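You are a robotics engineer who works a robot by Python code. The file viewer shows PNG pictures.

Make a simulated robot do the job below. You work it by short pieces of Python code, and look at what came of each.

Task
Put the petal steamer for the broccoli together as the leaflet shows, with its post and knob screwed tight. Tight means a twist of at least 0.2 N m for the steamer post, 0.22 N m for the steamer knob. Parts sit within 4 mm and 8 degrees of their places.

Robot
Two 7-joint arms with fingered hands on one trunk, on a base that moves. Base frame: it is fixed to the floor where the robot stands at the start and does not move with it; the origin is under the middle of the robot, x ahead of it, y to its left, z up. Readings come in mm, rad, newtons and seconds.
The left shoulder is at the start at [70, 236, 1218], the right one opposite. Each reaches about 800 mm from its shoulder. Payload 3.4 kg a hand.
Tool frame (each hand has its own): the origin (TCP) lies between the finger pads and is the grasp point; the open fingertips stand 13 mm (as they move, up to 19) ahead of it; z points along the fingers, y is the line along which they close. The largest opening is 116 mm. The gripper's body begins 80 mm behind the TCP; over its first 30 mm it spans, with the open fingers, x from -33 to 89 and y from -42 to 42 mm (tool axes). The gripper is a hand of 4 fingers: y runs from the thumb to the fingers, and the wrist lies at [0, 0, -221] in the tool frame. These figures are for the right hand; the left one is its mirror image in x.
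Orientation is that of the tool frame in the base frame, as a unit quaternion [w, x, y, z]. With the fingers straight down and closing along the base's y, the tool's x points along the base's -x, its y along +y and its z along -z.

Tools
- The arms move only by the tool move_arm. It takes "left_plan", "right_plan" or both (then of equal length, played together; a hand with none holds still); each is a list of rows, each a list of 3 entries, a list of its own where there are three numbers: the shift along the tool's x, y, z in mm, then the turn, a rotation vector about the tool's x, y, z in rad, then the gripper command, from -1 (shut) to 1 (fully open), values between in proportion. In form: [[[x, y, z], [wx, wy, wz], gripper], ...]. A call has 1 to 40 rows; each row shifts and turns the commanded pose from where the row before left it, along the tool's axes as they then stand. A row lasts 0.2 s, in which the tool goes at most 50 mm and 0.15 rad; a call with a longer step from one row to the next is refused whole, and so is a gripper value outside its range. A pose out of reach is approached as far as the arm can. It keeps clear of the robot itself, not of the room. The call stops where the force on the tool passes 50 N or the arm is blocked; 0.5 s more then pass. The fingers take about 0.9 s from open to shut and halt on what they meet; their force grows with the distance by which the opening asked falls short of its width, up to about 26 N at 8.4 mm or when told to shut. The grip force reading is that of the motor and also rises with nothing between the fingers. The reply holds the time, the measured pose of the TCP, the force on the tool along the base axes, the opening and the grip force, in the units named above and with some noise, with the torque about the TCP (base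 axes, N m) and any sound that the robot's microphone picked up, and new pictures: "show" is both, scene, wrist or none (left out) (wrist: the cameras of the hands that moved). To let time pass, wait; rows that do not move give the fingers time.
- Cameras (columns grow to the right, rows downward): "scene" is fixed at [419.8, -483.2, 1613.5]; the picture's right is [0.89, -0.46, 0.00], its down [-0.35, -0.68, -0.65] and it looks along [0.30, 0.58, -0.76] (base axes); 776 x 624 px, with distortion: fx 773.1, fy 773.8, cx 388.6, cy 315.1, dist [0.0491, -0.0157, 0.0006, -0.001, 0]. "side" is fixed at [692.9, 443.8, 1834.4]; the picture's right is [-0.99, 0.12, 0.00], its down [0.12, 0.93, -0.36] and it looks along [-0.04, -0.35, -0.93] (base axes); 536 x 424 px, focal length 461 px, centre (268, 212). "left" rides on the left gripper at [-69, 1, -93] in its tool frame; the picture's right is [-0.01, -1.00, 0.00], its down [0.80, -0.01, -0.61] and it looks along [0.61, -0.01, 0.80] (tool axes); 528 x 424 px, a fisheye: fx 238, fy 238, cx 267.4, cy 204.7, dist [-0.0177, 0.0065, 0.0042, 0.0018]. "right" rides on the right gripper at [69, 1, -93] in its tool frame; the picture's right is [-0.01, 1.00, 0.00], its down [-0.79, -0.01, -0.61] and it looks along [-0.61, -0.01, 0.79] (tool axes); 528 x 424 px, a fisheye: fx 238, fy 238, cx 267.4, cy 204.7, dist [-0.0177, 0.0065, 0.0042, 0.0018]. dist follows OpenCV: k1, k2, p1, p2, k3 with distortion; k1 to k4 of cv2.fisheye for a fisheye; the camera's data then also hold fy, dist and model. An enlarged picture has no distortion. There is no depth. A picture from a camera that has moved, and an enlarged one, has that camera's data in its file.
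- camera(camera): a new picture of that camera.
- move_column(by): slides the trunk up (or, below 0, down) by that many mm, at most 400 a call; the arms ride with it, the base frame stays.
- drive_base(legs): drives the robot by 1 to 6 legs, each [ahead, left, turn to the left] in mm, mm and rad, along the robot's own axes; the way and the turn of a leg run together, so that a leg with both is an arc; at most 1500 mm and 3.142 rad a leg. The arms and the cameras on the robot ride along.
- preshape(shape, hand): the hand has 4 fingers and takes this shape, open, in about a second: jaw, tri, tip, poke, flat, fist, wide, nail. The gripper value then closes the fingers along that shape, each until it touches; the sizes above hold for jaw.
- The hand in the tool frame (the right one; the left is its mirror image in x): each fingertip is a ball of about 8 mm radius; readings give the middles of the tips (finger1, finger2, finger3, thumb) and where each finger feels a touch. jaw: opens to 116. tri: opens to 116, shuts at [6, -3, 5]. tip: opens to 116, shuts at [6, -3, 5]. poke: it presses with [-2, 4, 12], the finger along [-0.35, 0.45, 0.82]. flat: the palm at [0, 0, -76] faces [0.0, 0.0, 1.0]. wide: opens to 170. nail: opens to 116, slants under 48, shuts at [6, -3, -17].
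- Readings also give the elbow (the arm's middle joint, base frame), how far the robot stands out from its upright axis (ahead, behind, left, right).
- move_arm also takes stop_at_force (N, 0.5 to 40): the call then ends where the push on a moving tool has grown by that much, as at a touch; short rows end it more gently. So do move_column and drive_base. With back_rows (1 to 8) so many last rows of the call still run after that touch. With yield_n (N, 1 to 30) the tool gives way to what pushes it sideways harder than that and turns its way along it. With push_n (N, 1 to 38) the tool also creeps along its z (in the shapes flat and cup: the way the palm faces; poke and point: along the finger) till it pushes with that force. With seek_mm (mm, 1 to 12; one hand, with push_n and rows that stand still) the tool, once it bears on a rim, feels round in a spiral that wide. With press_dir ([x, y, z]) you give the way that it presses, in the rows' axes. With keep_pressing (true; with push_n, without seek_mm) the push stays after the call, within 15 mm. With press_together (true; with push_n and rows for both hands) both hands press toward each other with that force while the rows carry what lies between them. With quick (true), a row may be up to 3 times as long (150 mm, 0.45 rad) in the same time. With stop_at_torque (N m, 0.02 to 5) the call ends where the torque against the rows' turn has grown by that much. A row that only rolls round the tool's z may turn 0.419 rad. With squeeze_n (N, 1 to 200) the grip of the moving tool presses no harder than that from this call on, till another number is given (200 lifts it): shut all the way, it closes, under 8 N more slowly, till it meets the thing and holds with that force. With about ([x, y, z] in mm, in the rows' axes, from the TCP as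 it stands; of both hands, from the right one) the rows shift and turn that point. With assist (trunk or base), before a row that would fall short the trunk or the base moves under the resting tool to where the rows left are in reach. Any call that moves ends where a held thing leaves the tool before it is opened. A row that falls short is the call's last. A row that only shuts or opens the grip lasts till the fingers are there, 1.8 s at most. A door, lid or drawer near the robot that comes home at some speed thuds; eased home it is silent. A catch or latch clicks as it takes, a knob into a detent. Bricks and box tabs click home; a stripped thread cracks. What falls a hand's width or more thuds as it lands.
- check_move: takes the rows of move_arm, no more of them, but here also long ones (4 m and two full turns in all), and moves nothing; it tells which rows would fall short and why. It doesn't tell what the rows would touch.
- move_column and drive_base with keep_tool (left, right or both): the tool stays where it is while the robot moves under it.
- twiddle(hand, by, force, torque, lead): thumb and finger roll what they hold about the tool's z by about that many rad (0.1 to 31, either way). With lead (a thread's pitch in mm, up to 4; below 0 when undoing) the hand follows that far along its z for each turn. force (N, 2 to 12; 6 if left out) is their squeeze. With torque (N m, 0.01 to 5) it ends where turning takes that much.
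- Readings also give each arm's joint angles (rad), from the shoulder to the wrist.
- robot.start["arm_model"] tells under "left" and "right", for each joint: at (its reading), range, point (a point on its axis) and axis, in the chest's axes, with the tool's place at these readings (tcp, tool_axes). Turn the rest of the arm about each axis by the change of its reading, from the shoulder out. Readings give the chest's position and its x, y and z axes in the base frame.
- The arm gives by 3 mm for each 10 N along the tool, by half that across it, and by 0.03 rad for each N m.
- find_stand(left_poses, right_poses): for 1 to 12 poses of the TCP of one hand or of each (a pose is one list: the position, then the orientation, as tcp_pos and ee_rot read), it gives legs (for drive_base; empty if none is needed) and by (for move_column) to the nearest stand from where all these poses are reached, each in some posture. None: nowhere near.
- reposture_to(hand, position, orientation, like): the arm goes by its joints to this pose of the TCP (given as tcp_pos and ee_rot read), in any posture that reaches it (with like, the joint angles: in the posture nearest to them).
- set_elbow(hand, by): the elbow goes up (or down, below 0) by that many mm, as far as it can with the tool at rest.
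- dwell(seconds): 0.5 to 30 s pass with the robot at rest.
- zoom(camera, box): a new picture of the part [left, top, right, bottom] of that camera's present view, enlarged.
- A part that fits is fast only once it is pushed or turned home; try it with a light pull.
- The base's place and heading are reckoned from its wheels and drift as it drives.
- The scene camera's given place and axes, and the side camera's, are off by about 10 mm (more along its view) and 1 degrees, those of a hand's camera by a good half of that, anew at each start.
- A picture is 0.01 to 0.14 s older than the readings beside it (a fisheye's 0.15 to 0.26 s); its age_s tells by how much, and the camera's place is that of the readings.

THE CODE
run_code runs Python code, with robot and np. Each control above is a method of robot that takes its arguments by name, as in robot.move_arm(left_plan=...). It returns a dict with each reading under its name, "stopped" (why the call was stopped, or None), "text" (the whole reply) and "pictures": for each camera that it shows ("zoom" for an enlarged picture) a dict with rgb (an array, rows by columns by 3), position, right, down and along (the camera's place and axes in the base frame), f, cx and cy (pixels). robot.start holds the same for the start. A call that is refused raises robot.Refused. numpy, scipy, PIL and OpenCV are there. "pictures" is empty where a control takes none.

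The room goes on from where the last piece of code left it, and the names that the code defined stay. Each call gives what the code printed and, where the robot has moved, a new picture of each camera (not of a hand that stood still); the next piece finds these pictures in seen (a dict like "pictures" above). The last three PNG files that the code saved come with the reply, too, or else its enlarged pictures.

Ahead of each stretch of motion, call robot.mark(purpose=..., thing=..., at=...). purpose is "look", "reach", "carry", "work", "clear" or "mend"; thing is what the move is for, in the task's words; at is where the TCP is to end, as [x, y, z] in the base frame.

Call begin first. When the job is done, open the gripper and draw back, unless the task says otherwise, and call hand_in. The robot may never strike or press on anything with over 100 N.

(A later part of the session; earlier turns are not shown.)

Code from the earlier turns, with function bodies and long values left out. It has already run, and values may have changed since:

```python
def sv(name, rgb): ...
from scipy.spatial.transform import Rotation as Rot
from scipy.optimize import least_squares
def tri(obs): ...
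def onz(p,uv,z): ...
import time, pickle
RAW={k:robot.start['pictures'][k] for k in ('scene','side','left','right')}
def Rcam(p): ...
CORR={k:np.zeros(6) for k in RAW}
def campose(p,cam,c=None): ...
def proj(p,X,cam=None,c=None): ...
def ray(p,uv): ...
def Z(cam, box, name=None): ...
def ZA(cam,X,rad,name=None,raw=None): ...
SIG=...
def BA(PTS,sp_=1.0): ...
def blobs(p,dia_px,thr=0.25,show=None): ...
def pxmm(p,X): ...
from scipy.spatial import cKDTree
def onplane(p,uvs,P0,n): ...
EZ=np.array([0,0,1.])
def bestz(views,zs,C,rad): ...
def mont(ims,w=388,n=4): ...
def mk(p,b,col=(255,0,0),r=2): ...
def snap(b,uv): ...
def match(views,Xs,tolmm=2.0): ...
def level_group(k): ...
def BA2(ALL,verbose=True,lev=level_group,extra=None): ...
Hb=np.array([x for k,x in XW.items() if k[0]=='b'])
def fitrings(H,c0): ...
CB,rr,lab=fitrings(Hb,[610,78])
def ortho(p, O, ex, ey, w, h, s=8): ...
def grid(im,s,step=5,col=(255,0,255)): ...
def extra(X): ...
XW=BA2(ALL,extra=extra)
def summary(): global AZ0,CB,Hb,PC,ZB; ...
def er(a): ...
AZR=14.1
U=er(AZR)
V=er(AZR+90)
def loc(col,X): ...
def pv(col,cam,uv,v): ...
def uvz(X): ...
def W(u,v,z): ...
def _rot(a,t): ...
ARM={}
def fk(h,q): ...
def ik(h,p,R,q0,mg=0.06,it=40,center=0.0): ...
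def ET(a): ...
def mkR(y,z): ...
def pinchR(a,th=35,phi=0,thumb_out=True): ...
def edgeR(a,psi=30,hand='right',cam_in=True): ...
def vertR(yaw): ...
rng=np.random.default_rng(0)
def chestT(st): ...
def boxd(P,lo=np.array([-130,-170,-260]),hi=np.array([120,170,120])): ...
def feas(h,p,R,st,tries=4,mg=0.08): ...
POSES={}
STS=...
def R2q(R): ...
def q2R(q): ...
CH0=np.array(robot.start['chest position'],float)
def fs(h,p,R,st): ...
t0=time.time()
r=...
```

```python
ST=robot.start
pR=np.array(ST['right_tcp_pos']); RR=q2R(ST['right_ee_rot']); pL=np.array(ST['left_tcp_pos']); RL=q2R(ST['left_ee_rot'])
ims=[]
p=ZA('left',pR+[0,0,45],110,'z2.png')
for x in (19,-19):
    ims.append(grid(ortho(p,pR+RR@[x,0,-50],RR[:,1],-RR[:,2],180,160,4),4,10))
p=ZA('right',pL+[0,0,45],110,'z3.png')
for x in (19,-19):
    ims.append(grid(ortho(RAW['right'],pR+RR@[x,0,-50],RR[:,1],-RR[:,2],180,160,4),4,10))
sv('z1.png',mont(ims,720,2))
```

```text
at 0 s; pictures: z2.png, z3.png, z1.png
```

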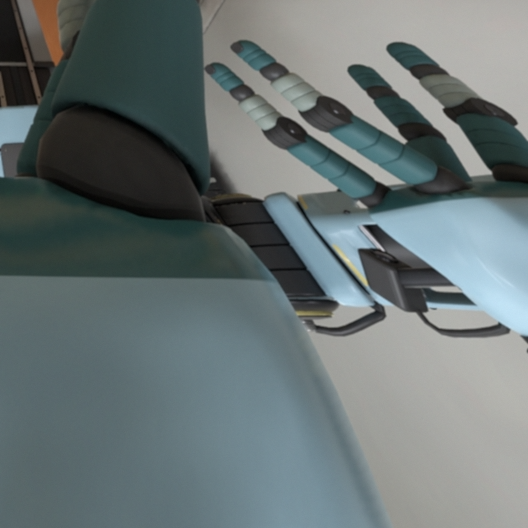

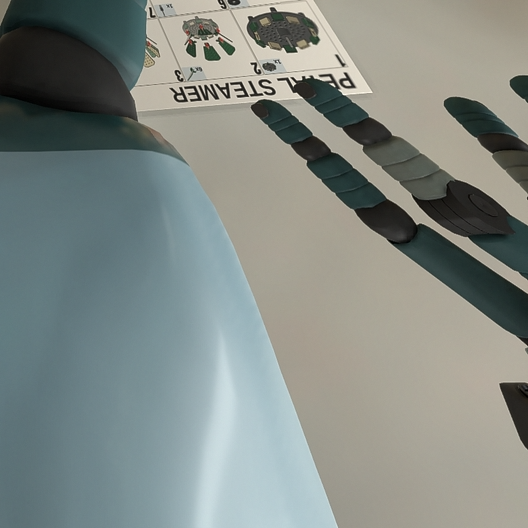

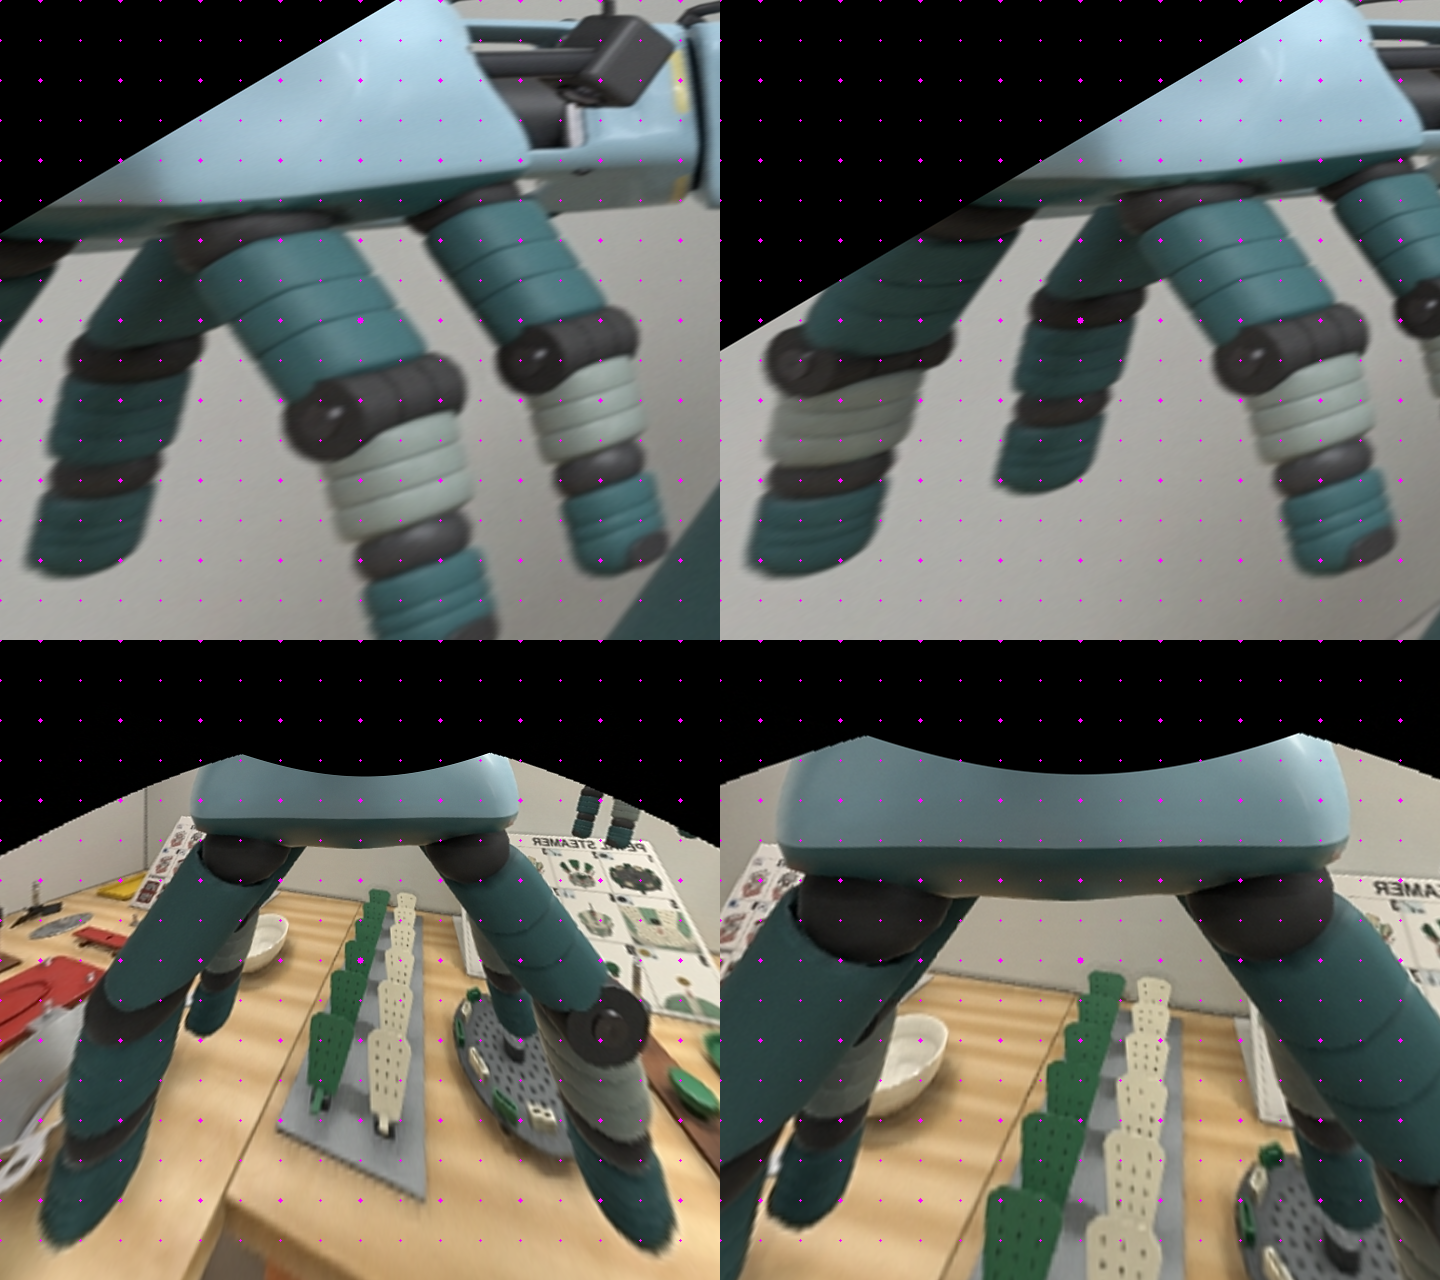

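```python
def simpath(h,q,poses,st,n=12,mg=0.05,center=0.02):
    Rc,tc=chestT(st); out=[]; worst=0
    x,Rx,_,_=fk(h,q)
    for p,R in poses:
        pl=Rc.T@(p-tc); Rl=Rc.T@R; rv=Rot.from_matrix(Rl@Rx.T).as_rotvec(); 
        for t in np.linspace(0,1,n+1)[1:]:
            q,e=ik(h,x+(pl-x)*t,Rot.from_rotvec(rv*t).as_matrix()@Rx,q,mg,it=16,center=center); worst=max(worst,e)
        x,Rx=pl,Rl
    return q,worst,uvz(Rc@fk(h,q)[2][3]+tc)
for st in ((-370,20,0,1290),):
  for ci in (True,False):
    print(st,ci)
    q0=ARM['right']['at']
    for i,a in enumerate((-152,148,-92,88,-32,28)):
        pk=(W(-84+68*i,-249,867),edgeR(0,45,'right',ci))
        q,e,el=simpath('right',q0,[pk],st); print('pick',i,q,round(e,3),el)
        q2,e,el=simpath('right',q,[(W(0,-100,980),edgeR(a/2,45,'right',ci)),(W(0,0,883)+88*ET(a),edgeR(a,45,'right',ci))],st); print('   place',a,q2,round(e,3),el)
        q0=q
```

```text
(-370, 20, 0, 1290) True
pick 0 [ 0.584  1.384 -1.94   2.352 -0.64  -1.094  0.409] 0.236 [-269.755 -479.939 1220.353]
   place -152 [ 1.232  0.075 -1.967  1.212  1.89  -1.681  2.231] 0.499 [ -48.077 -210.174 1189.358]
pick 1 [ 0.656  1.326 -1.785  2.26  -0.403 -0.986  0.286] 0.0 [-251.432 -474.718 1212.622]
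   place 148 [ 0.772  0.6   -1.381  1.548  1.686 -1.337 -2.952] 0.531 [-130.868 -347.34  1121.462]
pick 2 [ 0.735  1.232 -1.677  2.114 -0.189 -0.894  0.155] 0.0 [-226.811 -464.602 1201.002]
   place -92 [ 1.194  0.025 -1.964  1.345  1.21  -1.902  1.505] 0.0 [ -52.662 -196.41  1180.021]
pick 3 [ 0.816  1.11  -1.609  1.918 -0.001 -0.808  0.018] 0.0 [-197.11  -448.467 1188.951]
   place 88 [ 1.519  0.306 -2.358  1.729  1.431 -0.008 -1.657] 0.008 [ -38.224 -279.175 1257.03 ]
pick 4 [ 0.899  0.965 -1.575  1.673  0.173 -0.715 -0.129] 0.0 [-163.282 -424.663 1178.952]
   place -32 [ 0.697  0.255 -1.492  1.659 -0.014 -1.788  0.336] 0.0 [-127.017 -257.3   1083.696]
pick 5 [ 0.984  0.788 -1.572  1.363  0.358 -0.605 -0.298] 0.0 [-126.042 -389.884 1172.675]
   place 28 [ 0.837  0.496 -1.645  1.845  0.065 -1.005 -0.306] 0.07 [-116.039 -321.186 1119.025]
(-370, 20, 0, 1290) False
pick 0 [ 1.449  1.825 -2.516  2.463 -0.116 -0.613  2.952] 0.284 [-358.878 -485.102 1273.451]
   place -152 [ 0.904 -0.351  0.176  0.085  2.812  1.957  1.535] 1.884 [ -82.81  -126.541 1153.312]
pick 1 [ 1.605  1.641 -2.516  2.37   0.072 -0.654  2.952] 0.285 [-305.357 -490.187 1267.004]
   place 148 [ 1.187  0.33  -1.878  1.418  2.127 -1.107 -0.205] 0.0 [ -58.618 -278.799 1182.712]
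pick 2 [-0.145  1.075 -0.685  2.114 -0.131 -0.838  2.85 ] 0.178 [-302.638 -448.031 1142.396]
   place -92 [-0.07  -0.351 -0.433  1.774 -1.072 -1.957  2.952] 0.414 [-294.819 -110.546 1036.44 ]
pick 3 [ 0.034  0.902 -0.652  1.918  0.06  -0.82   2.585] 0.0 [-274.46  -419.994 1108.009]
   place 88 [ 0.589  0.516 -1.234  1.728  1.159 -0.796  0.941] 0.008 [-155.79  -327.63  1087.089]
pick 4 [ 0.229  0.739 -0.653  1.673  0.191 -0.799  2.373] 0.0 [-232.58  -387.527 1087.333]
   place -32 [ 0.05  -0.047 -0.802  1.66  -0.759 -1.539  2.882] 0.0 [-269.446 -182.602 1019.449]
pick 5 [ 0.437  0.577 -0.668  1.363  0.29  -0.747  2.191] 0.0 [-181.702 -350.484 1083.713]
   place 28 [ 0.162  0.305 -0.921  1.845 -0.072 -1.003  2.134] 0.07 [-242.804 -276.374 1028.949]
at 0 s; pictures: none, as the robot has not moved
```

```python
def allik(h,p,R,st,nsw=36):
    # sweep of the elbow's swivel; gives joint solutions
    Rc,tc=chestT(st); pl=Rc.T@(p-tc); Rl=Rc.T@R; a=ARM[h]; w=pl-221.4*Rl[:,2]
    if np.linalg.norm(w-a['pt'][1])>578: return []
    out=[]
    for q3 in np.linspace(-2.4,0.2,9):
        for q5,q6 in ((0,-1.2),(1.3,-1.3),(-1.3,-1.3),(0,1.0)):
            if h=='left': q5=-q5
            q=np.array([0.8,0.7,q3,1.6,q5,q6,0.]); x,Rx,P,A=fk(h,q)
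            q,e=ik(h,pl,Rl,q,0.1,it=18)
            if e<2e-3:
                P=fk(h,q)[2]; out.append((min(np.minimum(q-a['lo'],a['hi']-q)),q,uvz(Rc@P[3]+tc),min(boxd(P[3]),boxd(P[5]),boxd((P[3]+P[5])/2))))
    return [o for o in out if o[3]>60 and o[2][2]>1020]
PL={
 'pick g0':('right',W(-70,-249,886),pinchR(0,37,30*-1)),
 'pl 148':('right',W(0,0,903)+101*ET(148),pinchR(148,35,-30)),
 'pick g0+':('right',W(-70,-249,886),pinchR(0,37,30)),
 'pl 148+':('right',W(0,0,903)+101*ET(148),pinchR(148,35,30)),
 'pl 148 0':('right',W(0,0,903)+101*ET(148),pinchR(148,35,0)),
 'pick g1':('right',W(-2,-249,886),pinchR(0,37,0)),
 'pl -152':('right',W(0,0,903)+101*ET(-152),pinchR(-152,35,0)),
 'pick g2':('right',W(52,-249,867),edgeR(0,45)),
 'pick g5':('right',W(256,-249,867),edgeR(0,45)),
 'pl -92':('right',W(0,0,883)+88*ET(-92),edgeR(-92,45)),
 'pl -32':('right',W(0,0,883)+88*ET(-32),edgeR(-32,45)),
 'pl 28':('right',W(0,0,883)+88*ET(28),edgeR(28,45)),
 'pl 88':('right',W(0,0,883)+88*ET(88),edgeR(88,45)),
 'pl 148e':('right',W(0,0,883)+88*ET(148),edgeR(148,45,'right',False)),
 'pl -152e':('right',W(0,0,883)+88*ET(-152),edgeR(-152,35,'right',True)),
 'pl 178':('right',W(0,0,903)+94*ET(178),pinchR(178,35,0)),
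 'pick c2':('right',W(66,-169,886),pinchR(0,37,0)),
}
t0=time.time()
for st in ((-420,20,0,1300),(-380,20,0,1320),(-380,100,0,1320)):
    print(st)
    for n,(h,p,R) in PL.items():
        s=allik(h,p,R,st)
        if s: b=max(s,key=lambda o:o[0]); print('  %-9s'%n,len(s),round(b[0],2),b[1].round(2),b[2].round(0),round(b[3]))
        else: print('  %-9s'%n,'none')
print(time.time()-t0)
```

```text
(-420, 20, 0, 1300)
  pick g0   34 0.63 [ 1.2   0.95 -1.9   1.27 -0.88  1.38  0.24] [-187. -422. 1226.] 294
  pl 148    none
  pick g0+  25 0.35 [ 1.41  0.44 -2.22  1.37  1.71 -1.64 -2.39] [-103. -312. 1242.] 255
  pl 148+   3 0.49 [ 0.55  0.36 -1.66  2.03 -0.26 -1.52  2.08] [-216. -286. 1073.] 62
  pl 148 0  5 0.16 [ 1.05 -0.08 -1.9   1.67  0.63 -1.85  2.43] [-124. -167. 1158.] 107
  pick g1   34 0.42 [ 1.32  0.51 -2.03  0.94 -1.15  1.58  0.35] [-113. -328. 1227.] 258
  pl -152   25 0.2 [-0.36  0.44 -0.64  2.31 -0.06 -1.18  0.3 ] [-420. -317. 1053.] 62
  pick g2   34 0.57 [-0.14  0.8  -0.48  1.94  0.02 -0.8  -0.68] [-357. -403. 1098.] 189
  pick g5   36 0.98 [ 0.89  0.59 -1.32  1.02  0.5  -0.53 -0.66] [-160. -344. 1154.] 240
  pl -92    18 0.23 [ 1.24 -0.08 -2.07  1.08  1.29 -1.78  1.34] [-102. -168. 1202.] 199
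  pl -32    28 0.48 [ 1.22  0.12 -2.02  1.46  0.56 -1.53  0.69] [-100. -223. 1194.] 213
  pl 28     36 0.84 [ 0.87  0.44 -1.6   1.66  0.15 -0.88 -0.39] [-156. -307. 1132.] 193
  pl 88     34 0.86 [ 0.83  0.46 -1.43  1.5  -1.69  0.67  0.8 ] [-161. -313. 1129.] 214
  pl 148e   30 0.64 [ 1.01  0.24 -1.58  1.12  1.93 -1.36 -0.28] [-123. -253. 1155.] 205
  pl -152e  36 0.45 [ 1.37  0.05 -2.11  1.18 -1.18  1.49 -1.01] [ -88. -206. 1231.] 219
  pl 178    8 0.33 [ 0.98  0.33 -1.93  2.1   0.25 -1.68  1.97] [-136. -279. 1145.] 79
  pick c2   none
(-380, 20, 0, 1320)
  pick g0   35 0.7 [ 1.11  1.03 -1.86  1.4  -0.94  1.3   0.25] [-170. -437. 1240.] 300
  pl 148    none
  pick g0+  25 0.38 [ 1.33  0.51 -2.18  1.5   1.63 -1.61 -2.28] [ -74. -328. 1245.] 258
  pl 148+   none
  pl 148 0  4 0.16 [ 1.03 -0.14 -2.01  1.68  0.66 -1.85  2.57] [ -91. -152. 1173.] 67
  pick g1   28 0.52 [ 1.31  0.62 -2.05  1.15 -1.18  1.48  0.44] [ -88. -355. 1247.] 267
  pl -152   none
  pick g2   35 0.53 [-0.41  0.56 -0.23  1.98 -0.03 -0.73 -0.95] [-382. -355. 1093.] 153
  pick g5   36 1.09 [ 0.87  0.69 -1.45  1.19  0.33 -0.54 -0.38] [-136. -369. 1177.] 251
  pl -92    18 0.22 [ 1.19 -0.05 -2.07  1.19  1.26 -1.79  1.46] [ -66. -177. 1207.] 196
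  pl -32    26 0.45 [ 0.22  0.06 -0.97  1.53 -0.57 -1.56 -0.06] [-238. -209. 1056.] 63
  pl 28     36 0.79 [ 0.56  0.45 -1.38  1.72 -0.02 -0.92 -0.54] [-171. -309. 1104.] 146
  pl 88     34 0.91 [ 0.78  0.51 -1.51  1.6  -1.81  0.58  0.91] [-133. -324. 1143.] 198
  pl 148e   30 0.7 [ 0.95  0.3  -1.61  1.27  1.87 -1.27 -0.22] [ -95. -269. 1162.] 204
  pl -152e  24 0.44 [ 1.17  0.16 -1.9   1.32  1.68 -1.56  2.28] [ -64. -233. 1206.] 213
  pl 178    none
  pick c2   30 0.36 [ 1.21  0.12 -2.07  0.44 -1.03  1.65  0.26] [ -61. -224. 1212.] 212
(-380, 100, 0, 1320)
  pick g0   19 0.58 [ 1.09  1.08 -1.86  1.21 -0.92  1.43  0.04] [-181. -364. 1243.] 305
  pl 148    11 0.15 [ 1.21 -0.22 -2.14  1.45  1.28 -1.85  2.57] [ -74.  -54. 1213.] 140
  pick g0+  25 0.38 [ 1.31  0.73 -2.15  1.53  1.48 -1.63 -2.42] [-105. -300. 1249.] 274
  pl 148+   none
  pl 148 0  3 0.14 [ 1.04  0.14 -2.03  1.96  0.54 -1.87  2.58] [ -83. -150. 1171.] 67
  pick g1   33 0.47 [ 1.27  0.74 -1.99  1.07 -1.26  1.54  0.26] [-108. -302. 1245.] 277
  pl -152   31 0.11 [-0.82  0.27 -0.19  2.4   0.15 -0.95 -0.2 ] [-488. -203. 1119.] 69
  pick g2   36 0.6 [-0.3   1.12 -0.49  1.91 -0.07 -0.55 -0.33] [-328. -376. 1187.] 240
  pick g5   36 1.07 [ 0.85  0.8  -1.4   1.11  0.53 -0.38 -0.62] [-152. -312. 1185.] 265
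  pl -92    18 0.22 [ 1.2   0.24 -2.04  1.45  1.12 -1.79  1.46] [ -65. -176. 1210.] 222
  pl -32    33 0.58 [ 0.02  0.18 -0.72  1.74 -0.61 -1.43 -0.24] [-286. -166. 1048.] 89
  pl 28     36 0.66 [ 0.87  0.71 -1.73  1.86  0.   -0.8  -0.23] [-144. -294. 1172.] 183
  pl 88     34 0.81 [ 0.32  0.6  -0.91  1.7  -1.88  0.91  0.58] [-221. -273. 1100.] 179
  pl 148e   30 0.78 [ 1.04  0.53 -1.74  1.41  1.99 -1.23 -0.34] [-100. -249. 1189.] 240
  pl -152e  25 0.47 [ 1.21  0.41 -1.94  1.52  1.64 -1.54  2.22] [ -72. -221. 1220.] 241
  pl 178    none
  pick c2   15 0.35 [ 1.21  0.28 -2.04  0.47 -1.11  1.65  0.14] [ -65. -186. 1214.] 227
6.393598794937134
at 0 s; pictures: none, as the robot has not moved
```

```python
def brief(r,h='right'):
    print('t',r['t'],'stop',r['stopped'],'pos',r[h+'_tcp_pos'],'F',r[h+'_contact_force'],'T',r[h+'_ft_torque'],'open',r[h+'_opening'],'grip',r[h+'_grasp_force'],'q',r[h+'_joint angles'])
robot.mark(purpose="reach", thing="green petal", at=[float(x) for x in W(-10,-50,1234)])
r=robot.move_column(by=100); brief(r)
r=robot.drive_base(legs=[[208,30,0.242]]); print(r['text']); ST=r
```

```text
t 1.9 stop None pos [390.6, -129.6, 1232.6] F [-0.3, 0.7, -0.8] T [-0.01, 0.02, 0.01] open 115.8 grip 0.0 q [1.522, 0.686, -1.073, 2.002, 1.74, -2.009, -0.227]
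t: 4.3
left_tcp_pos: [691.9, 380.3, 1268.7]
left_ee_rot: [-0.001, -0.117, 0.993, -0.001]
left_contact_force: [0.2, -0.6, -0.6]
left_ft_torque: [-0.02, 0.0, -0.02]
left_opening: 115.8
left_grasp_force: 0.0
left_shape: jaw
left_fingertips: [[-19.0, 66.1, 5.3], [18.9, 66.3, 5.4], [18.7, -66.1, 5.3], [-19.9, -66.2, 4.9]]
left_joint angles: [1.705, 0.52, -1.208, 1.178, -1.628, 2.012, -0.904]
left_elbow: [425.7, 466.4, 1363.1]
right_tcp_pos: [610.1, 20.2, 1234.6]
right_ee_rot: [-0.001, -0.117, 0.993, 0.0]
right_contact_force: [-0.7, -0.5, -0.2]
right_ft_torque: [0.01, 0.02, 0.02]
right_opening: 115.8
right_grasp_force: 0.0
right_shape: jaw
right_fingertips: [[18.8, 66.3, 5.3], [-19.5, 66.6, 5.1], [-19.3, -66.5, 4.7], [18.5, -65.6, 5.0]]
right_joint angles: [1.525, 0.684, -1.072, 2.0, 1.744, -2.012, -0.225]
right_elbow: [576.4, -250.6, 1323.0]
trunk travel left (down, up): [-827.0, 113.0]
robot x, y, heading: [201.5, 55.4, 0.234]
stands out: [653.0, 263.0, 423.0, 460.0]
chest position: [204.1, 57.7, 1320.3]
chest axes: [[0.9728, 0.2315, -0.0044], [-0.2315, 0.9728, -0.0004], [0.0042, 0.0014, 1.0]]
at 4 s; pictures: scene, right, left, side
```

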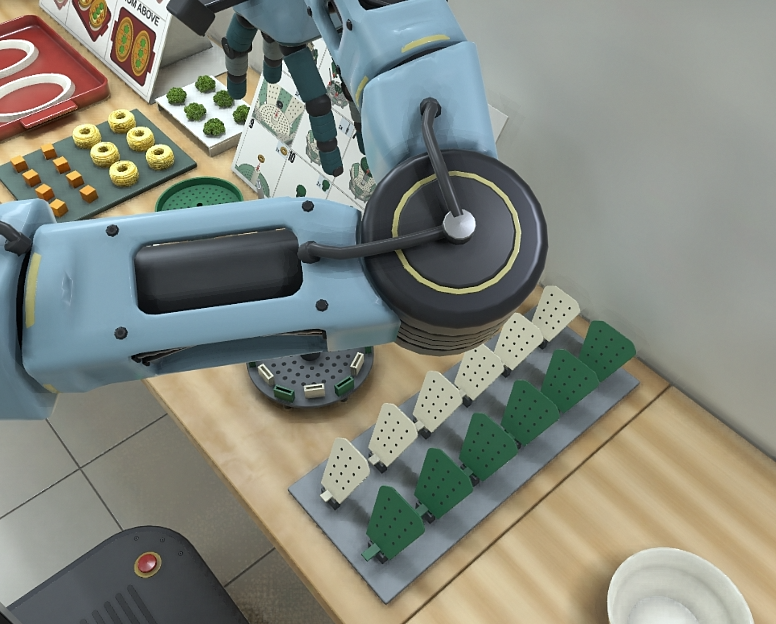

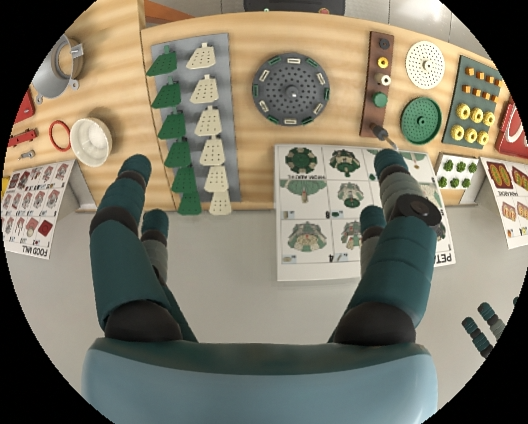

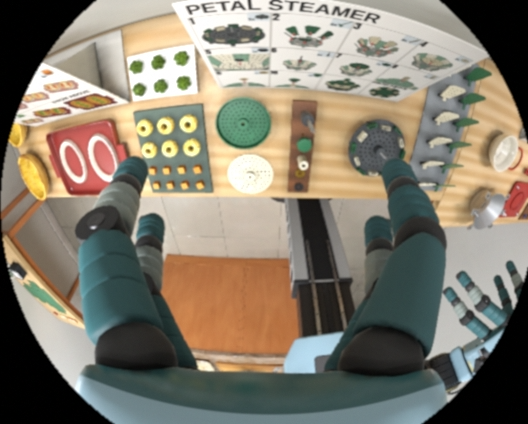

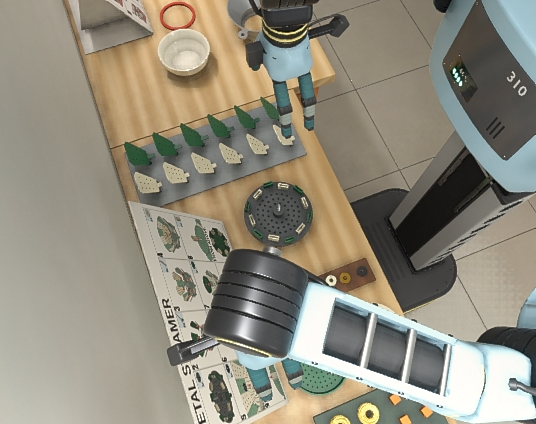

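```python
for i in range(4):
    r=robot.camera(camera='right'); p=r['pictures']['right']; print(r['text'][:300].replace('\n',' | ')); print(p['position'],np.round(p['right'],5).tolist(),np.round(p['along'],5).tolist(),r.keys() if i==0 else '')
print(seen['right']['position'],seen['right']['right'].tolist(),seen['right']['along'].tolist(), ST['right_tcp_pos'], ST['right_ee_rot'])
for s_,pp_ in ((robot.start,robot.start['pictures']),(ST,seen)):
    for h in ('left','right'):
        R=q2R(s_[h+'_ee_rot']); print(h,R.T@(pp_[h]['position']-np.array(s_[h+'_tcp_pos'])),(R.T@Rcam(pp_[h])).T.round(4).tolist())
```

```text
taken
[ 543.2    3.7 1327.3] [-0.2233, 0.9748, -0.0005] [0.5891, 0.1345, -0.7968] dict_keys(['stopped', 'text', 'taken', 'pictures'])
taken
[ 543.2    3.7 1327.3] [-0.2233, 0.9748, -0.0005] [0.5891, 0.1345, -0.7968] 
taken
[ 543.2    3.7 1327.3] [-0.2233, 0.9748, -0.0005] [0.5891, 0.1345, -0.7968] 
taken
[ 543.2    3.7 1327.3] [-0.2233, 0.9748, -0.0005] [0.5891, 0.1345, -0.7968] 
[ 543.2    3.7 1327.3] [-0.2233, 0.9748, -0.0005] [0.5891, 0.1345, -0.7968] [610.1, 20.2, 1234.6] [-0.001, -0.117, 0.993, 0.0]
left [-69.417  -0.1   -91.439] [[-0.0083, -1.0, -0.0003], [0.7954, -0.0065, -0.6061], [0.6061, -0.0053, 0.7954]]
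right [ 66.887  -1.787 -93.463] [[-0.0089, 1.0, -0.0011], [-0.7942, -0.0078, -0.6076], [-0.6076, -0.0045, 0.7943]]
left [-69.176   1.046 -92.256] [[-0.009, -1.0, 0.0025], [0.7933, -0.0087, -0.6087], [0.6087, -0.0035, 0.7934]]
right [ 69.087  -0.477 -92.563] [[-0.0094, 1.0, 0.0007], [-0.7955, -0.0071, -0.6059], [-0.6058, -0.0063, 0.7956]]
at 4 s; pictures: none, as the robot has not moved
```

```python
def campose(p,cam,c=None):
    if c is None and 'Rw' in p: return p['Rw'],p['tw']
    c=CORR[cam] if c is None else c
    R=Rcam(p); Rr,t=R@Rot.from_rotvec(c[:3]).as_matrix(), np.array(p['position'],float)+R@c[3:]
    if cam in ('left','right'):
        Rw,tw=TWO(p.get('ep',0)); return Rw@Rr,Rw@t+tw
    return Rr,t
EP=1; EPP={0:np.zeros(3),1:np.zeros(3)}; GL=np.zeros(3)   # x,y,yaw per drive; z, tilt x, tilt y
def TWO(ep,e=None,g=None):
    e=EPP[ep] if e is None else e; g=GL if g is None else g
    R=Rot.from_rotvec([g[1],g[2],e[2]]).as_matrix(); c=np.array([610,78,900.])
    return R, c-R@c+np.array([e[0],e[1],g[0]])
# models of hole sets
def ringpts(rs,ns,a0): return np.array([r*er(a0+360*k/n) for r,n in zip(rs,ns) for k in range(n)])
BASEM=ringpts((24,36,48),(12,18,24),0)
def Rz(a): return Rot.from_euler('z',a,degrees=True).as_matrix()
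BASE=[Rz(AZ0-0),np.r_[CB,ZB]]
ang=np.degrees(np.arctan2(*(Hb[:,:2]-CB).T[::-1])); 
BASEM=np.vstack([ringpts((24,),(12,),0),ringpts((36,),(18,),-10),ringpts((48,),(24,),0)])
print('base model check',cKDTree(BASEM@BASE[0].T+BASE[1]).query(Hb)[0].max())
STATIC={('g',i):PC['g',i] for i in range(6)}; STATIC.update({('c',i):PC['c',i] for i in range(6)})
STATIC['d']=np.array([x for k,x in XW.items() if k[0]=='d']); STATIC['t']=np.array([x for k,x in XW.items() if k[0]=='t'])
DIA={'g':3.6,'c':3.6,'d':4,'t':4,'b':5.5}
def getpts(k): return BASEM@BASE[0].T+BASE[1] if k=='b' else STATIC[k]
def raw(cam):
    p=robot.camera(camera=cam)['pictures'][cam]; p['cam']=cam; p['ep']=EP; RAW[cam]=p; return p
def zoompts(cam,X,mg=8,name=None):
    rw=RAW[cam]; uv=proj(rw,X,cam); H,Wd=rw['rgb'].shape[:2]
    R,t=campose(rw,cam); d=np.linalg.norm(X.mean(0)-t); m=mg*rw['f']/d
    lo=np.maximum(uv.min(0)-m,0); hi=np.minimum(uv.max(0)+m,[Wd,H])
    if (hi-lo).min()<6: return None
    p=Z(cam,[lo[0],lo[1],hi[0],hi[1]],name); p['ep']=EP
    if 'Rw' in rw: p['Rw'],p['tw']=rw['Rw'],rw['tw']
    return p
def assoc(p,b,X,gate,tol=1.2):
    # best common shift within gate (mm), then nearest holes
    if len(b)<3: return np.zeros(0,int),np.zeros(0,int)
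    uv=proj(p,X); s=pxmm(p,X.mean(0)); T=cKDTree(b)
    D=(b[None]-uv[:,None]).reshape(-1,2); D=D[np.linalg.norm(D,axis=1)<gate*s]
    if len(D)==0: return np.zeros(0,int),np.zeros(0,int)
    sc=[np.exp(-(T.query(uv+d)[0]/(0.8*tol*s))**2).sum()-0.3*np.linalg.norm(d)/(gate*s) for d in D]; d=D[int(np.argmax(sc))]
    dd,j=T.query(uv+d); ok=np.nonzero(dd<tol*s)[0]
    for _ in range(2):
        if len(ok)>=6:
            A=np.c_[uv,np.ones(len(uv))]; M=np.linalg.lstsq(A[ok],b[j[ok]],rcond=None)[0]; dd,j=T.query(A@M); ok=np.nonzero(dd<tol*s*0.7)[0]
    return ok,j[ok]
def observe(cam,X,dia,gate=4,thr=0.15,name=None,mg=8):
    p=zoompts(cam,X,mg+gate*0.5)
    if p is None: return None
    b=blobs(p,dia*pxmm(p,X.mean(0))*1.15,thr); i,j=assoc(p,b,X,gate)
    if name: sv(name,mk(mk(p,proj(p,X),(0,0,255)),b[j]))
    return p,i,b[j]
def nrm(p,uv): d=np.c_[(uv[:,0]-p['cx'])/p['f'],(uv[:,1]-p['cy'])/p['f'],np.ones(len(uv))]; return d/np.linalg.norm(d,axis=1)[:,None]
VIEWS=[]
def locate(cam,keys,gate=4,keep=True,verbose=True):
    rw=raw(cam); Xs=[];Ds=[];cnt={}
    for k in keys:
        X=getpts(k); o=observe(cam,X,DIA[k[0]],gate)
        if o is None or len(o[1])<5: cnt[k]=0; continue
        Xs.append(X[o[1]]); Ds.append(nrm(o[0],o[2])); cnt[k]=len(o[1])
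    X=np.vstack(Xs); D=np.vstack(Ds); R0,t0=campose(rw,cam)
    def res(v):
        R=R0@Rot.from_rotvec(v[:3]).as_matrix(); Y=(X-t0-v[3:])@R; rr=np.linalg.norm(Y,axis=1)[:,None]
        return np.r_[((Y/rr-D)*rr/0.06).ravel(),v[:3]/0.02,v[3:]/10]
    s=least_squares(res,np.zeros(6),loss='soft_l1',x_scale=[.001]*3+[1]*3)
    rw['Rw']=R0@Rot.from_rotvec(s.x[:3]).as_matrix(); rw['tw']=t0+s.x[3:]
    e=np.linalg.norm(s.fun[:-6].reshape(-1,3),axis=1)*0.06; c=X.mean(0)
    off=(c-rw['tw'])@rw['Rw']@R0.T+t0-c
    if verbose: print('locate',cam,cnt,'med %.3f max %.2f'%(np.median(e),e.max()),'rot',(s.x[:3]*1000).round(1),'shift',s.x[3:].round(2),'at pts',off.round(2))
    good=e<0.3
    if keep: VIEWS.append(dict(cam=cam,ep=EP,R=Rcam(rw),t=np.array(rw['position'],float),Rw=rw['Rw'],tw=rw['tw'],H=s.jac.T@s.jac/4,R0=R0))
    return rw
for h in ('left','right'):
    R,t=campose(robot.start['pictures'][h],h)
    VIEWS.append(dict(cam=h,ep=0,R=Rcam(robot.start['pictures'][h]),t=np.array(robot.start['pictures'][h]['position'],float),Rw=R,tw=t,H=np.diag(1/np.array([.0003]*3+[.15]*3)**2)))
rw=locate('right',['b',('g',1),('c',1),('c',4),('g',4),'d','t'],7)
lw=locate('left',['b','d','t'],7)
```

```text
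base model check 0.6599568492483816
locate right {'b': 54, ('g', 1): 12, ('c', 1): 12, ('c', 4): 12, ('g', 4): 12, 'd': 82, 't': 83} med 0.043 max 0.44 rot [ 0.   2.9 -5.3] shift [-0.4   2.58  0.98] at pts [ 1.66 -2.31 -0.77]
locate left {'b': 47, 'd': 82, 't': 83} med 0.022 max 0.17 rot [ 1.6  3.5 -3.4] shift [-3.51  2.87 -0.45] at pts [ 2.19 -1.63  0.84]
at 4 s; pictures: 173_zoom.png, 174_zoom.png, 175_zoom.png
```

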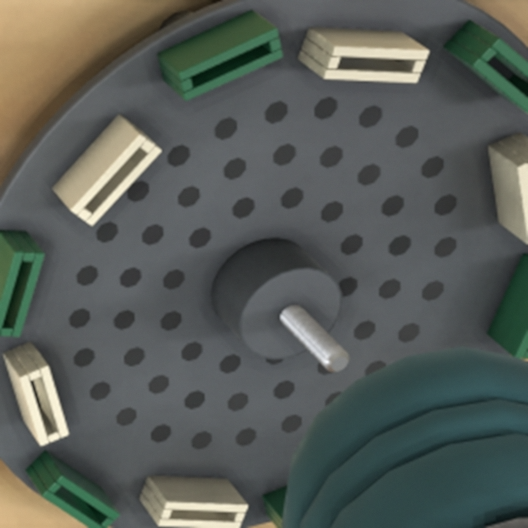

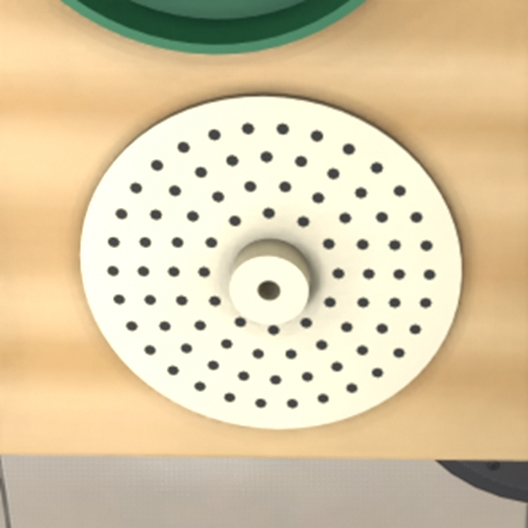

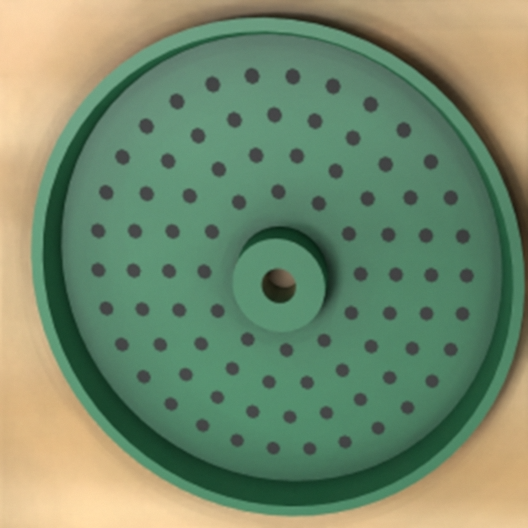

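```python
def quiet(): sv('q.png',np.zeros((2,2,3),np.uint8))
MT={'right':np.array([69.,1,-93]),'left':np.array([-69.,1,-93])}
def orth(M): u,_,vt=np.linalg.svd(M); return u@vt
MR={'right':orth(np.array([[-0.0091,1,0],[-0.7948,-0.0074,-0.6068],[-0.6067,-0.0054,0.795]]).T),'left':orth(np.array([[-0.0087,-1,0.0005],[0.7950,-0.0072,-0.6067],[0.6067,-0.005,0.795]]).T)}
def handeye(sr=0.0007,stt=0.35,verbose=True):
    global GL
    eps=sorted(EPP)
    def unpack(v): return {'left':v[:6],'right':v[6:12]},v[12:15],{e:v[15+3*i:18+3*i] for i,e in enumerate(eps)}
    Ls=[np.linalg.cholesky(np.linalg.inv(np.linalg.inv(V_['H'])+np.diag([sr**2]*3+[stt**2]*3))).T for V_ in VIEWS]
    def errs(v):
        C,g,E=unpack(v); out=[]
        for V_ in VIEWS:
            c=C[V_['cam']]; Rw,tw=TWO(V_['ep'],E[V_['ep']],g)
            R=Rw@V_['R']@Rot.from_rotvec(c[:3]).as_matrix(); t=Rw@(V_['t']+V_['R']@c[3:])+tw
            out.append(np.r_[Rot.from_matrix(R.T@V_['Rw']).as_rotvec(),V_['tw']-t])
        return out
    def res(v):
        C,g,E=unpack(v)
        return np.concatenate([L@e for L,e in zip(Ls,errs(v))]+[C[h]/SIG[h] for h in C]+[g/[8,.002,.002]]+[E[e]/[15,15,.03] for e in eps])
    v0=np.r_[CORR['left'],CORR['right'],GL,np.concatenate([EPP[e] for e in eps])]
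    s=least_squares(res,v0,x_scale='jac',loss='soft_l1',f_scale=2); C,GL,E=unpack(s.x); CORR.update(C); EPP.update(E)
    sd=np.sqrt(np.diag(np.linalg.inv(s.jac.T@s.jac)))
    if verbose:
        k=np.array([1000]*3+[1]*3)
        for i,h in enumerate(('left','right')): print(h,(CORR[h]*k).round(1),'sd',(sd[6*i:6*i+6]*k).round(1))
        print('GL',(GL*[1,1000,1000]).round(1),{e:(EPP[e]*[1,1,1000]).round(1).tolist() for e in eps})
        for V_,e in list(zip(VIEWS,errs(s.x)))[-4:]: print('  ',V_['cam'],V_['ep'],(e*k).round(2))
handeye()
def toolpose(h,rw=None):
    rw=rw or RAW[h]; R,t=campose(rw,h); c=CORR[h]
    Rn=R@Rot.from_rotvec(c[:3]).as_matrix().T; tn=t-Rn@c[3:]; Rt=Rn@MR[h].T
    return tn-Rt@MT[h],Rt
def path(p0,R0,g0,wps,vmax=42,wmax=0.135,nmin=3,blend=True):
    # wps: list of (p,R,g); a smooth path through them, eased at both ends
    P=[np.array(p0,float)]+[np.array(w[0],float) for w in wps]; Rs=[R0]+[w[1] for w in wps]; G=[g0]+[w[2] for w in wps]
    cost=[max(np.linalg.norm(P[i+1]-P[i])/vmax,np.linalg.norm(Rot.from_matrix(Rs[i].T@Rs[i+1]).as_rotvec())/wmax,0.3)*(wps[i][3] if len(wps[i])>3 else 1) for i in range(len(wps))]
    s=np.r_[0,np.cumsum(cost)]; n=max(nmin,int(np.ceil(s[-1]))+(2 if s[-1]>3 else 1))
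    w=np.ones(n); w[0]=0.5; w[-1]=0.35
    if n>4: w[1]=0.85; w[-2]=0.7
    ts=np.cumsum(w)/w.sum()*s[-1]; out=[]
    for t in ts:
        i=min(np.searchsorted(s,t-1e-9)-1,len(wps)-1); i=max(i,0); f=(t-s[i])/cost[i]
        out.append([P[i]+(P[i+1]-P[i])*f,Rs[i]@Rot.from_rotvec(Rot.from_matrix(Rs[i].T@Rs[i+1]).as_rotvec()*f).as_matrix(),G[i]+(G[i+1]-G[i])*f])
    if blend and n>3:
        Q=[P[0]]+[o[0] for o in out]
        for i in range(1,n-1): out[i-1][0]=0.2*Q[i-1]+0.6*Q[i]+0.2*Q[i+1]
    return out
def torows(p0,R0,poses):
    rows=[]; p,R=p0,R0
    for q,S,g in poses:
        rows.append([[round(float(x),3) for x in R.T@(q-p)],[round(float(x),5) for x in Rot.from_matrix(R.T@S).as_rotvec()],round(float(g),4)]); p,R=q,S
    return rows
def gv(mm): return float(np.clip(mm/58-1,-1,1))
GRIP={'left':1.0,'right':1.0}
def plan(h,wps,**kw):
    p0,R0=toolpose(h); poses=path(p0,R0,GRIP[h],wps,**kw); return torows(p0,R0,poses),poses
def petalframe(P):
    # frame of the twelve holes: x across (towards +V in the rack), y up the plate, z the inner normal
    c=P.mean(0); ex=(P[0::3]-P[2::3]).mean(0); ey=P[:3].mean(0)-P[9:].mean(0); return orth(np.c_[ex/np.linalg.norm(ex),ey/np.linalg.norm(ey),np.cross(ey,ex)/np.linalg.norm(np.cross(ey,ex))*-1]),c
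Rf,c=petalframe(PC['g',0]); print(Rf,np.linalg.det(Rf),U,V)
print(toolpose('right'),uvz(toolpose('right')[0]))
quiet()
```

```text
left [-0.2 -2.5 -8.2  2.6 -1.2  2.6] sd [1.5 3.  3.7 3.  3.2 3.3]
right [-4.6  2.4  4.6  3.   0.6 -3.3] sd [1.4 3.  3.7 3.1 3.2 3.3]
GL [-0.3  0.9 -1.3] {0: [-0.5, 1.0, -2.0], 1: [-2.1, 3.7, 3.6]}
   left 0 [-0.68 -0.03 -0.53  0.27  0.14  0.49]
   right 0 [-0.11  0.15  0.4  -0.27 -0.14 -0.3 ]
   right 1 [ 0.08 -0.13 -0.29  0.2   0.21  0.28]
   left 1 [ 0.82 -0.17  0.27 -0.28 -0.33 -0.31]
[[-0.244  0.582  0.776]
 [ 0.97   0.146  0.195]
 [ 0.     0.8   -0.6  ]] 1.0000000000000004 [0.97  0.244 0.   ] [-0.244  0.97   0.   ]
(array([ 608.113,   22.21 , 1234.01 ]), array([[-0.972, -0.236, -0.002],
       [-0.236,  0.972, -0.001],
       [ 0.002, -0.   , -1.   ]])) [ -15.905  -53.885 1234.01 ]
at 4 s; pictures: none, as the robot has not moved
```

```python
def Rx_(a): return Rot.from_euler('x',a,degrees=True).as_matrix()
def edge_in_F(delta=8,ymid=-7.8,depth=2.0,cam_in=True):
    d=np.radians(delta); z=np.array([0,-np.sin(d),np.cos(d)]); R=mkR(np.array([1.,0,0]),z)
    if (R[1,0]<0)!=cam_in: R=mkR(np.array([-1.,0,0]),z)
    p=np.array([0,ymid+5*np.sin(d),1.4+depth-(5*np.cos(d)-19*np.sin(d))]); return p,R
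def comp(F,g): return F[1]+F[0]@g[0],F[0]@g[1]
F0=petalframe(PC['g',0]); pg,Rg=comp(F0,edge_in_F()); print(uvz(pg),Rg, Rg-edgeR(0,45))
raw('right'); locate('right',['b',('g',1),('c',1)],5,keep=False)
pre=pg-Rg[:,2]*50
rows,poses=plan('right',[(pre-Rg[:,2]*40+[0,0,15],Rg,gv(72)),(pre,Rg,gv(72))])
print(len(rows)); print(robot.check_move(right_plan=rows)['text']); quiet()
```

```text
[ -83.993 -248.843  865.092] [[-0.684 -0.244  0.687]
 [-0.172  0.97   0.173]
 [-0.709  0.    -0.706]] [[ 0.002 -0.     0.001]
 [ 0.    -0.     0.001]
 [-0.002  0.     0.002]]
locate right {'b': 54, ('g', 1): 12, ('c', 1): 12} med 0.035 max 0.10 rot [ 1.2  0.  -0. ] shift [0.73 0.08 0.19] at pts [-0.2   0.04 -0.09]
13
right hand would fall short: row 4, 5, 6, 7, 8, 9, 10, 11, 12 (row 4: joint 4 at its end (1 is at the shoulder); short by 10.0 mm and 0.017 rad; another posture of the arm reaches the last pose; with assist the robot looks for a place from which the rows are in reach)
right fingertips at the last pose, as now bent (base frame): [[528.0, -133.0, 885.0], [554.0, -126.0, 912.0], [586.0, -254.0, 912.0], [560.0, -261.0, 885.0]]
at 4 s; pictures: scene, side
```

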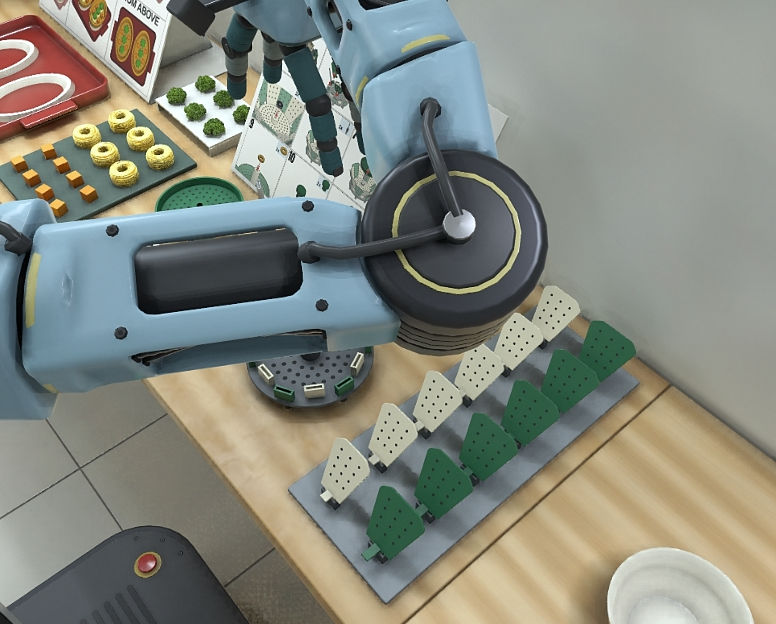

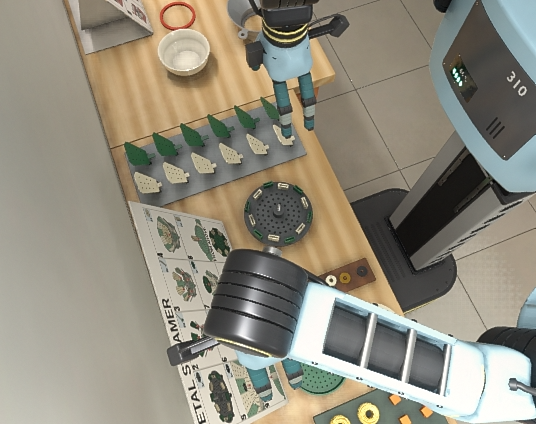

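```python
pre=pg-Rg[:,2]*40
rows,poses=plan('right',[(W(-35,-200,1020),edgeR(0,18),gv(85)),(W(-95,-249,935),edgeR(0,38),gv(72)),(pre,Rg,gv(70))])
print(len(rows)); t=robot.check_move(right_plan=rows)['text']; print(t)
def okmove(t): return 'would fall short' not in t
if okmove(t):
    robot.mark(purpose="reach", thing="green petal", at=[float(x) for x in pg])
    r=robot.move_arm(right_plan=rows); GRIP['right']=rows[-1][2]; print(r['text']); ST=r
```

```text
12
right hand would fall short: row 9, 10, 11, 12 (row 9: joint 4 at its end (1 is at the shoulder); short by 40.0 mm and 0.122 rad; another posture of the arm reaches the last pose; with assist the robot looks for a place from which the rows are in reach)
right fingertips at the last pose, as now bent (base frame): [[535.0, -131.0, 877.0], [561.0, -125.0, 904.0], [592.0, -253.0, 904.0], [566.0, -259.0, 877.0]]
at 4 s; pictures: scene, side
```

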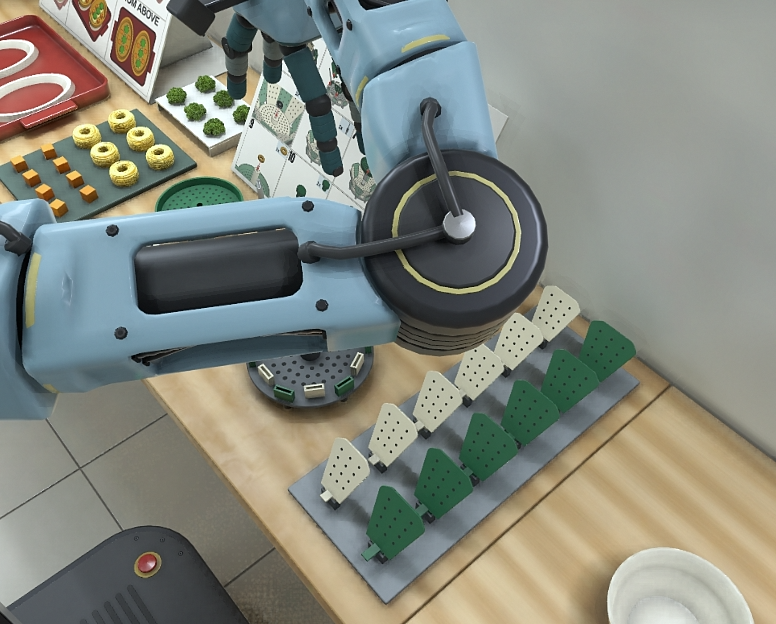

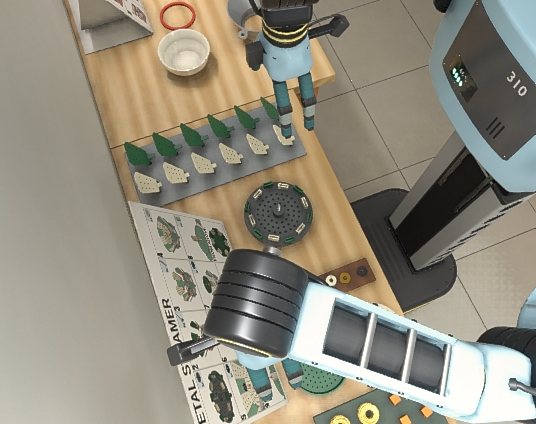

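```python
def chest():
    Rw,tw=TWO(EP); R=orth(np.array(ST['chest axes'],float).T); return Rw@R,Rw@np.array(ST['chest position'],float)+tw
def chestT(st):
    if st is None: return chest()
    u,v,hd,z=st; R=Rot.from_euler('z',hd+AZR,degrees=True).as_matrix(); return R,W(u,v,z)
def simposes(h,poses,q=None,st=None,center=0.02,pr=True):
    Rc,tc=chestT(st); q=np.array(ST[h+'_joint angles'] if q is None else q,float)
    for i,(p,R,*_) in enumerate(poses):
        q,e=ik(h,Rc.T@(p-tc),Rc.T@R,q,0.03,it=16,center=center); P=fk(h,q)[2]
        if pr: print(i+1,q.round(2),round(e,3),'wrist d',round(np.linalg.norm(P[5]-P[1])),'elbow',uvz(Rc@P[3]+tc).round(0))
    return q
print(uvz(chest()[1])); simposes('right',poses)
```

```text
[-401.18    81.386 1319.455]
1 [ 1.5   0.77 -1.1   2.06  1.7  -1.96 -0.27] 0.0 wrist d 347 elbow [-123. -328. 1316.]
2 [ 1.44  0.88 -1.12  2.16  1.63 -1.89 -0.31] 0.0 wrist d 324 elbow [-144. -350. 1306.]
3 [ 1.36  1.01 -1.15  2.26  1.53 -1.79 -0.36] 0.0 wrist d 299 elbow [-172. -374. 1296.]
4 [ 1.28  1.14 -1.19  2.35  1.42 -1.67 -0.42] 0.0 wrist d 278 elbow [-204. -394. 1290.]
5 [ 1.19  1.28 -1.23  2.41  1.29 -1.54 -0.47] 0.0 wrist d 262 elbow [-238. -410. 1289.]
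6 [ 1.1   1.39 -1.29  2.44  1.15 -1.38 -0.51] 0.0 wrist d 254 elbow [-269. -420. 1292.]
7 [ 1.01  1.5  -1.36  2.45  1.   -1.22 -0.53] 0.0 wrist d 250 elbow [-296. -426. 1299.]
8 [ 0.89  1.61 -1.47  2.48  0.71 -0.99 -0.44] 0.022 wrist d 242 elbow [-325. -430. 1311.]
9 [ 0.78  1.69 -1.62  2.48  0.25 -0.79 -0.19] 0.025 wrist d 242 elbow [-344. -430. 1322.]
10 [ 0.7   1.69 -1.8   2.44 -0.29 -0.76  0.18] 0.0 wrist d 254 elbow [-348. -430. 1320.]
11 [ 0.65  1.61 -1.91  2.34 -0.61 -0.82  0.42] 0.0 wrist d 279 elbow [-337. -430. 1301.]
12 [ 0.61  1.56 -1.94  2.28 -0.74 -0.87  0.53] 0.0 wrist d 294 elbow [-330. -428. 1288.]
at 4 s; pictures: none, as the robot has not moved
```

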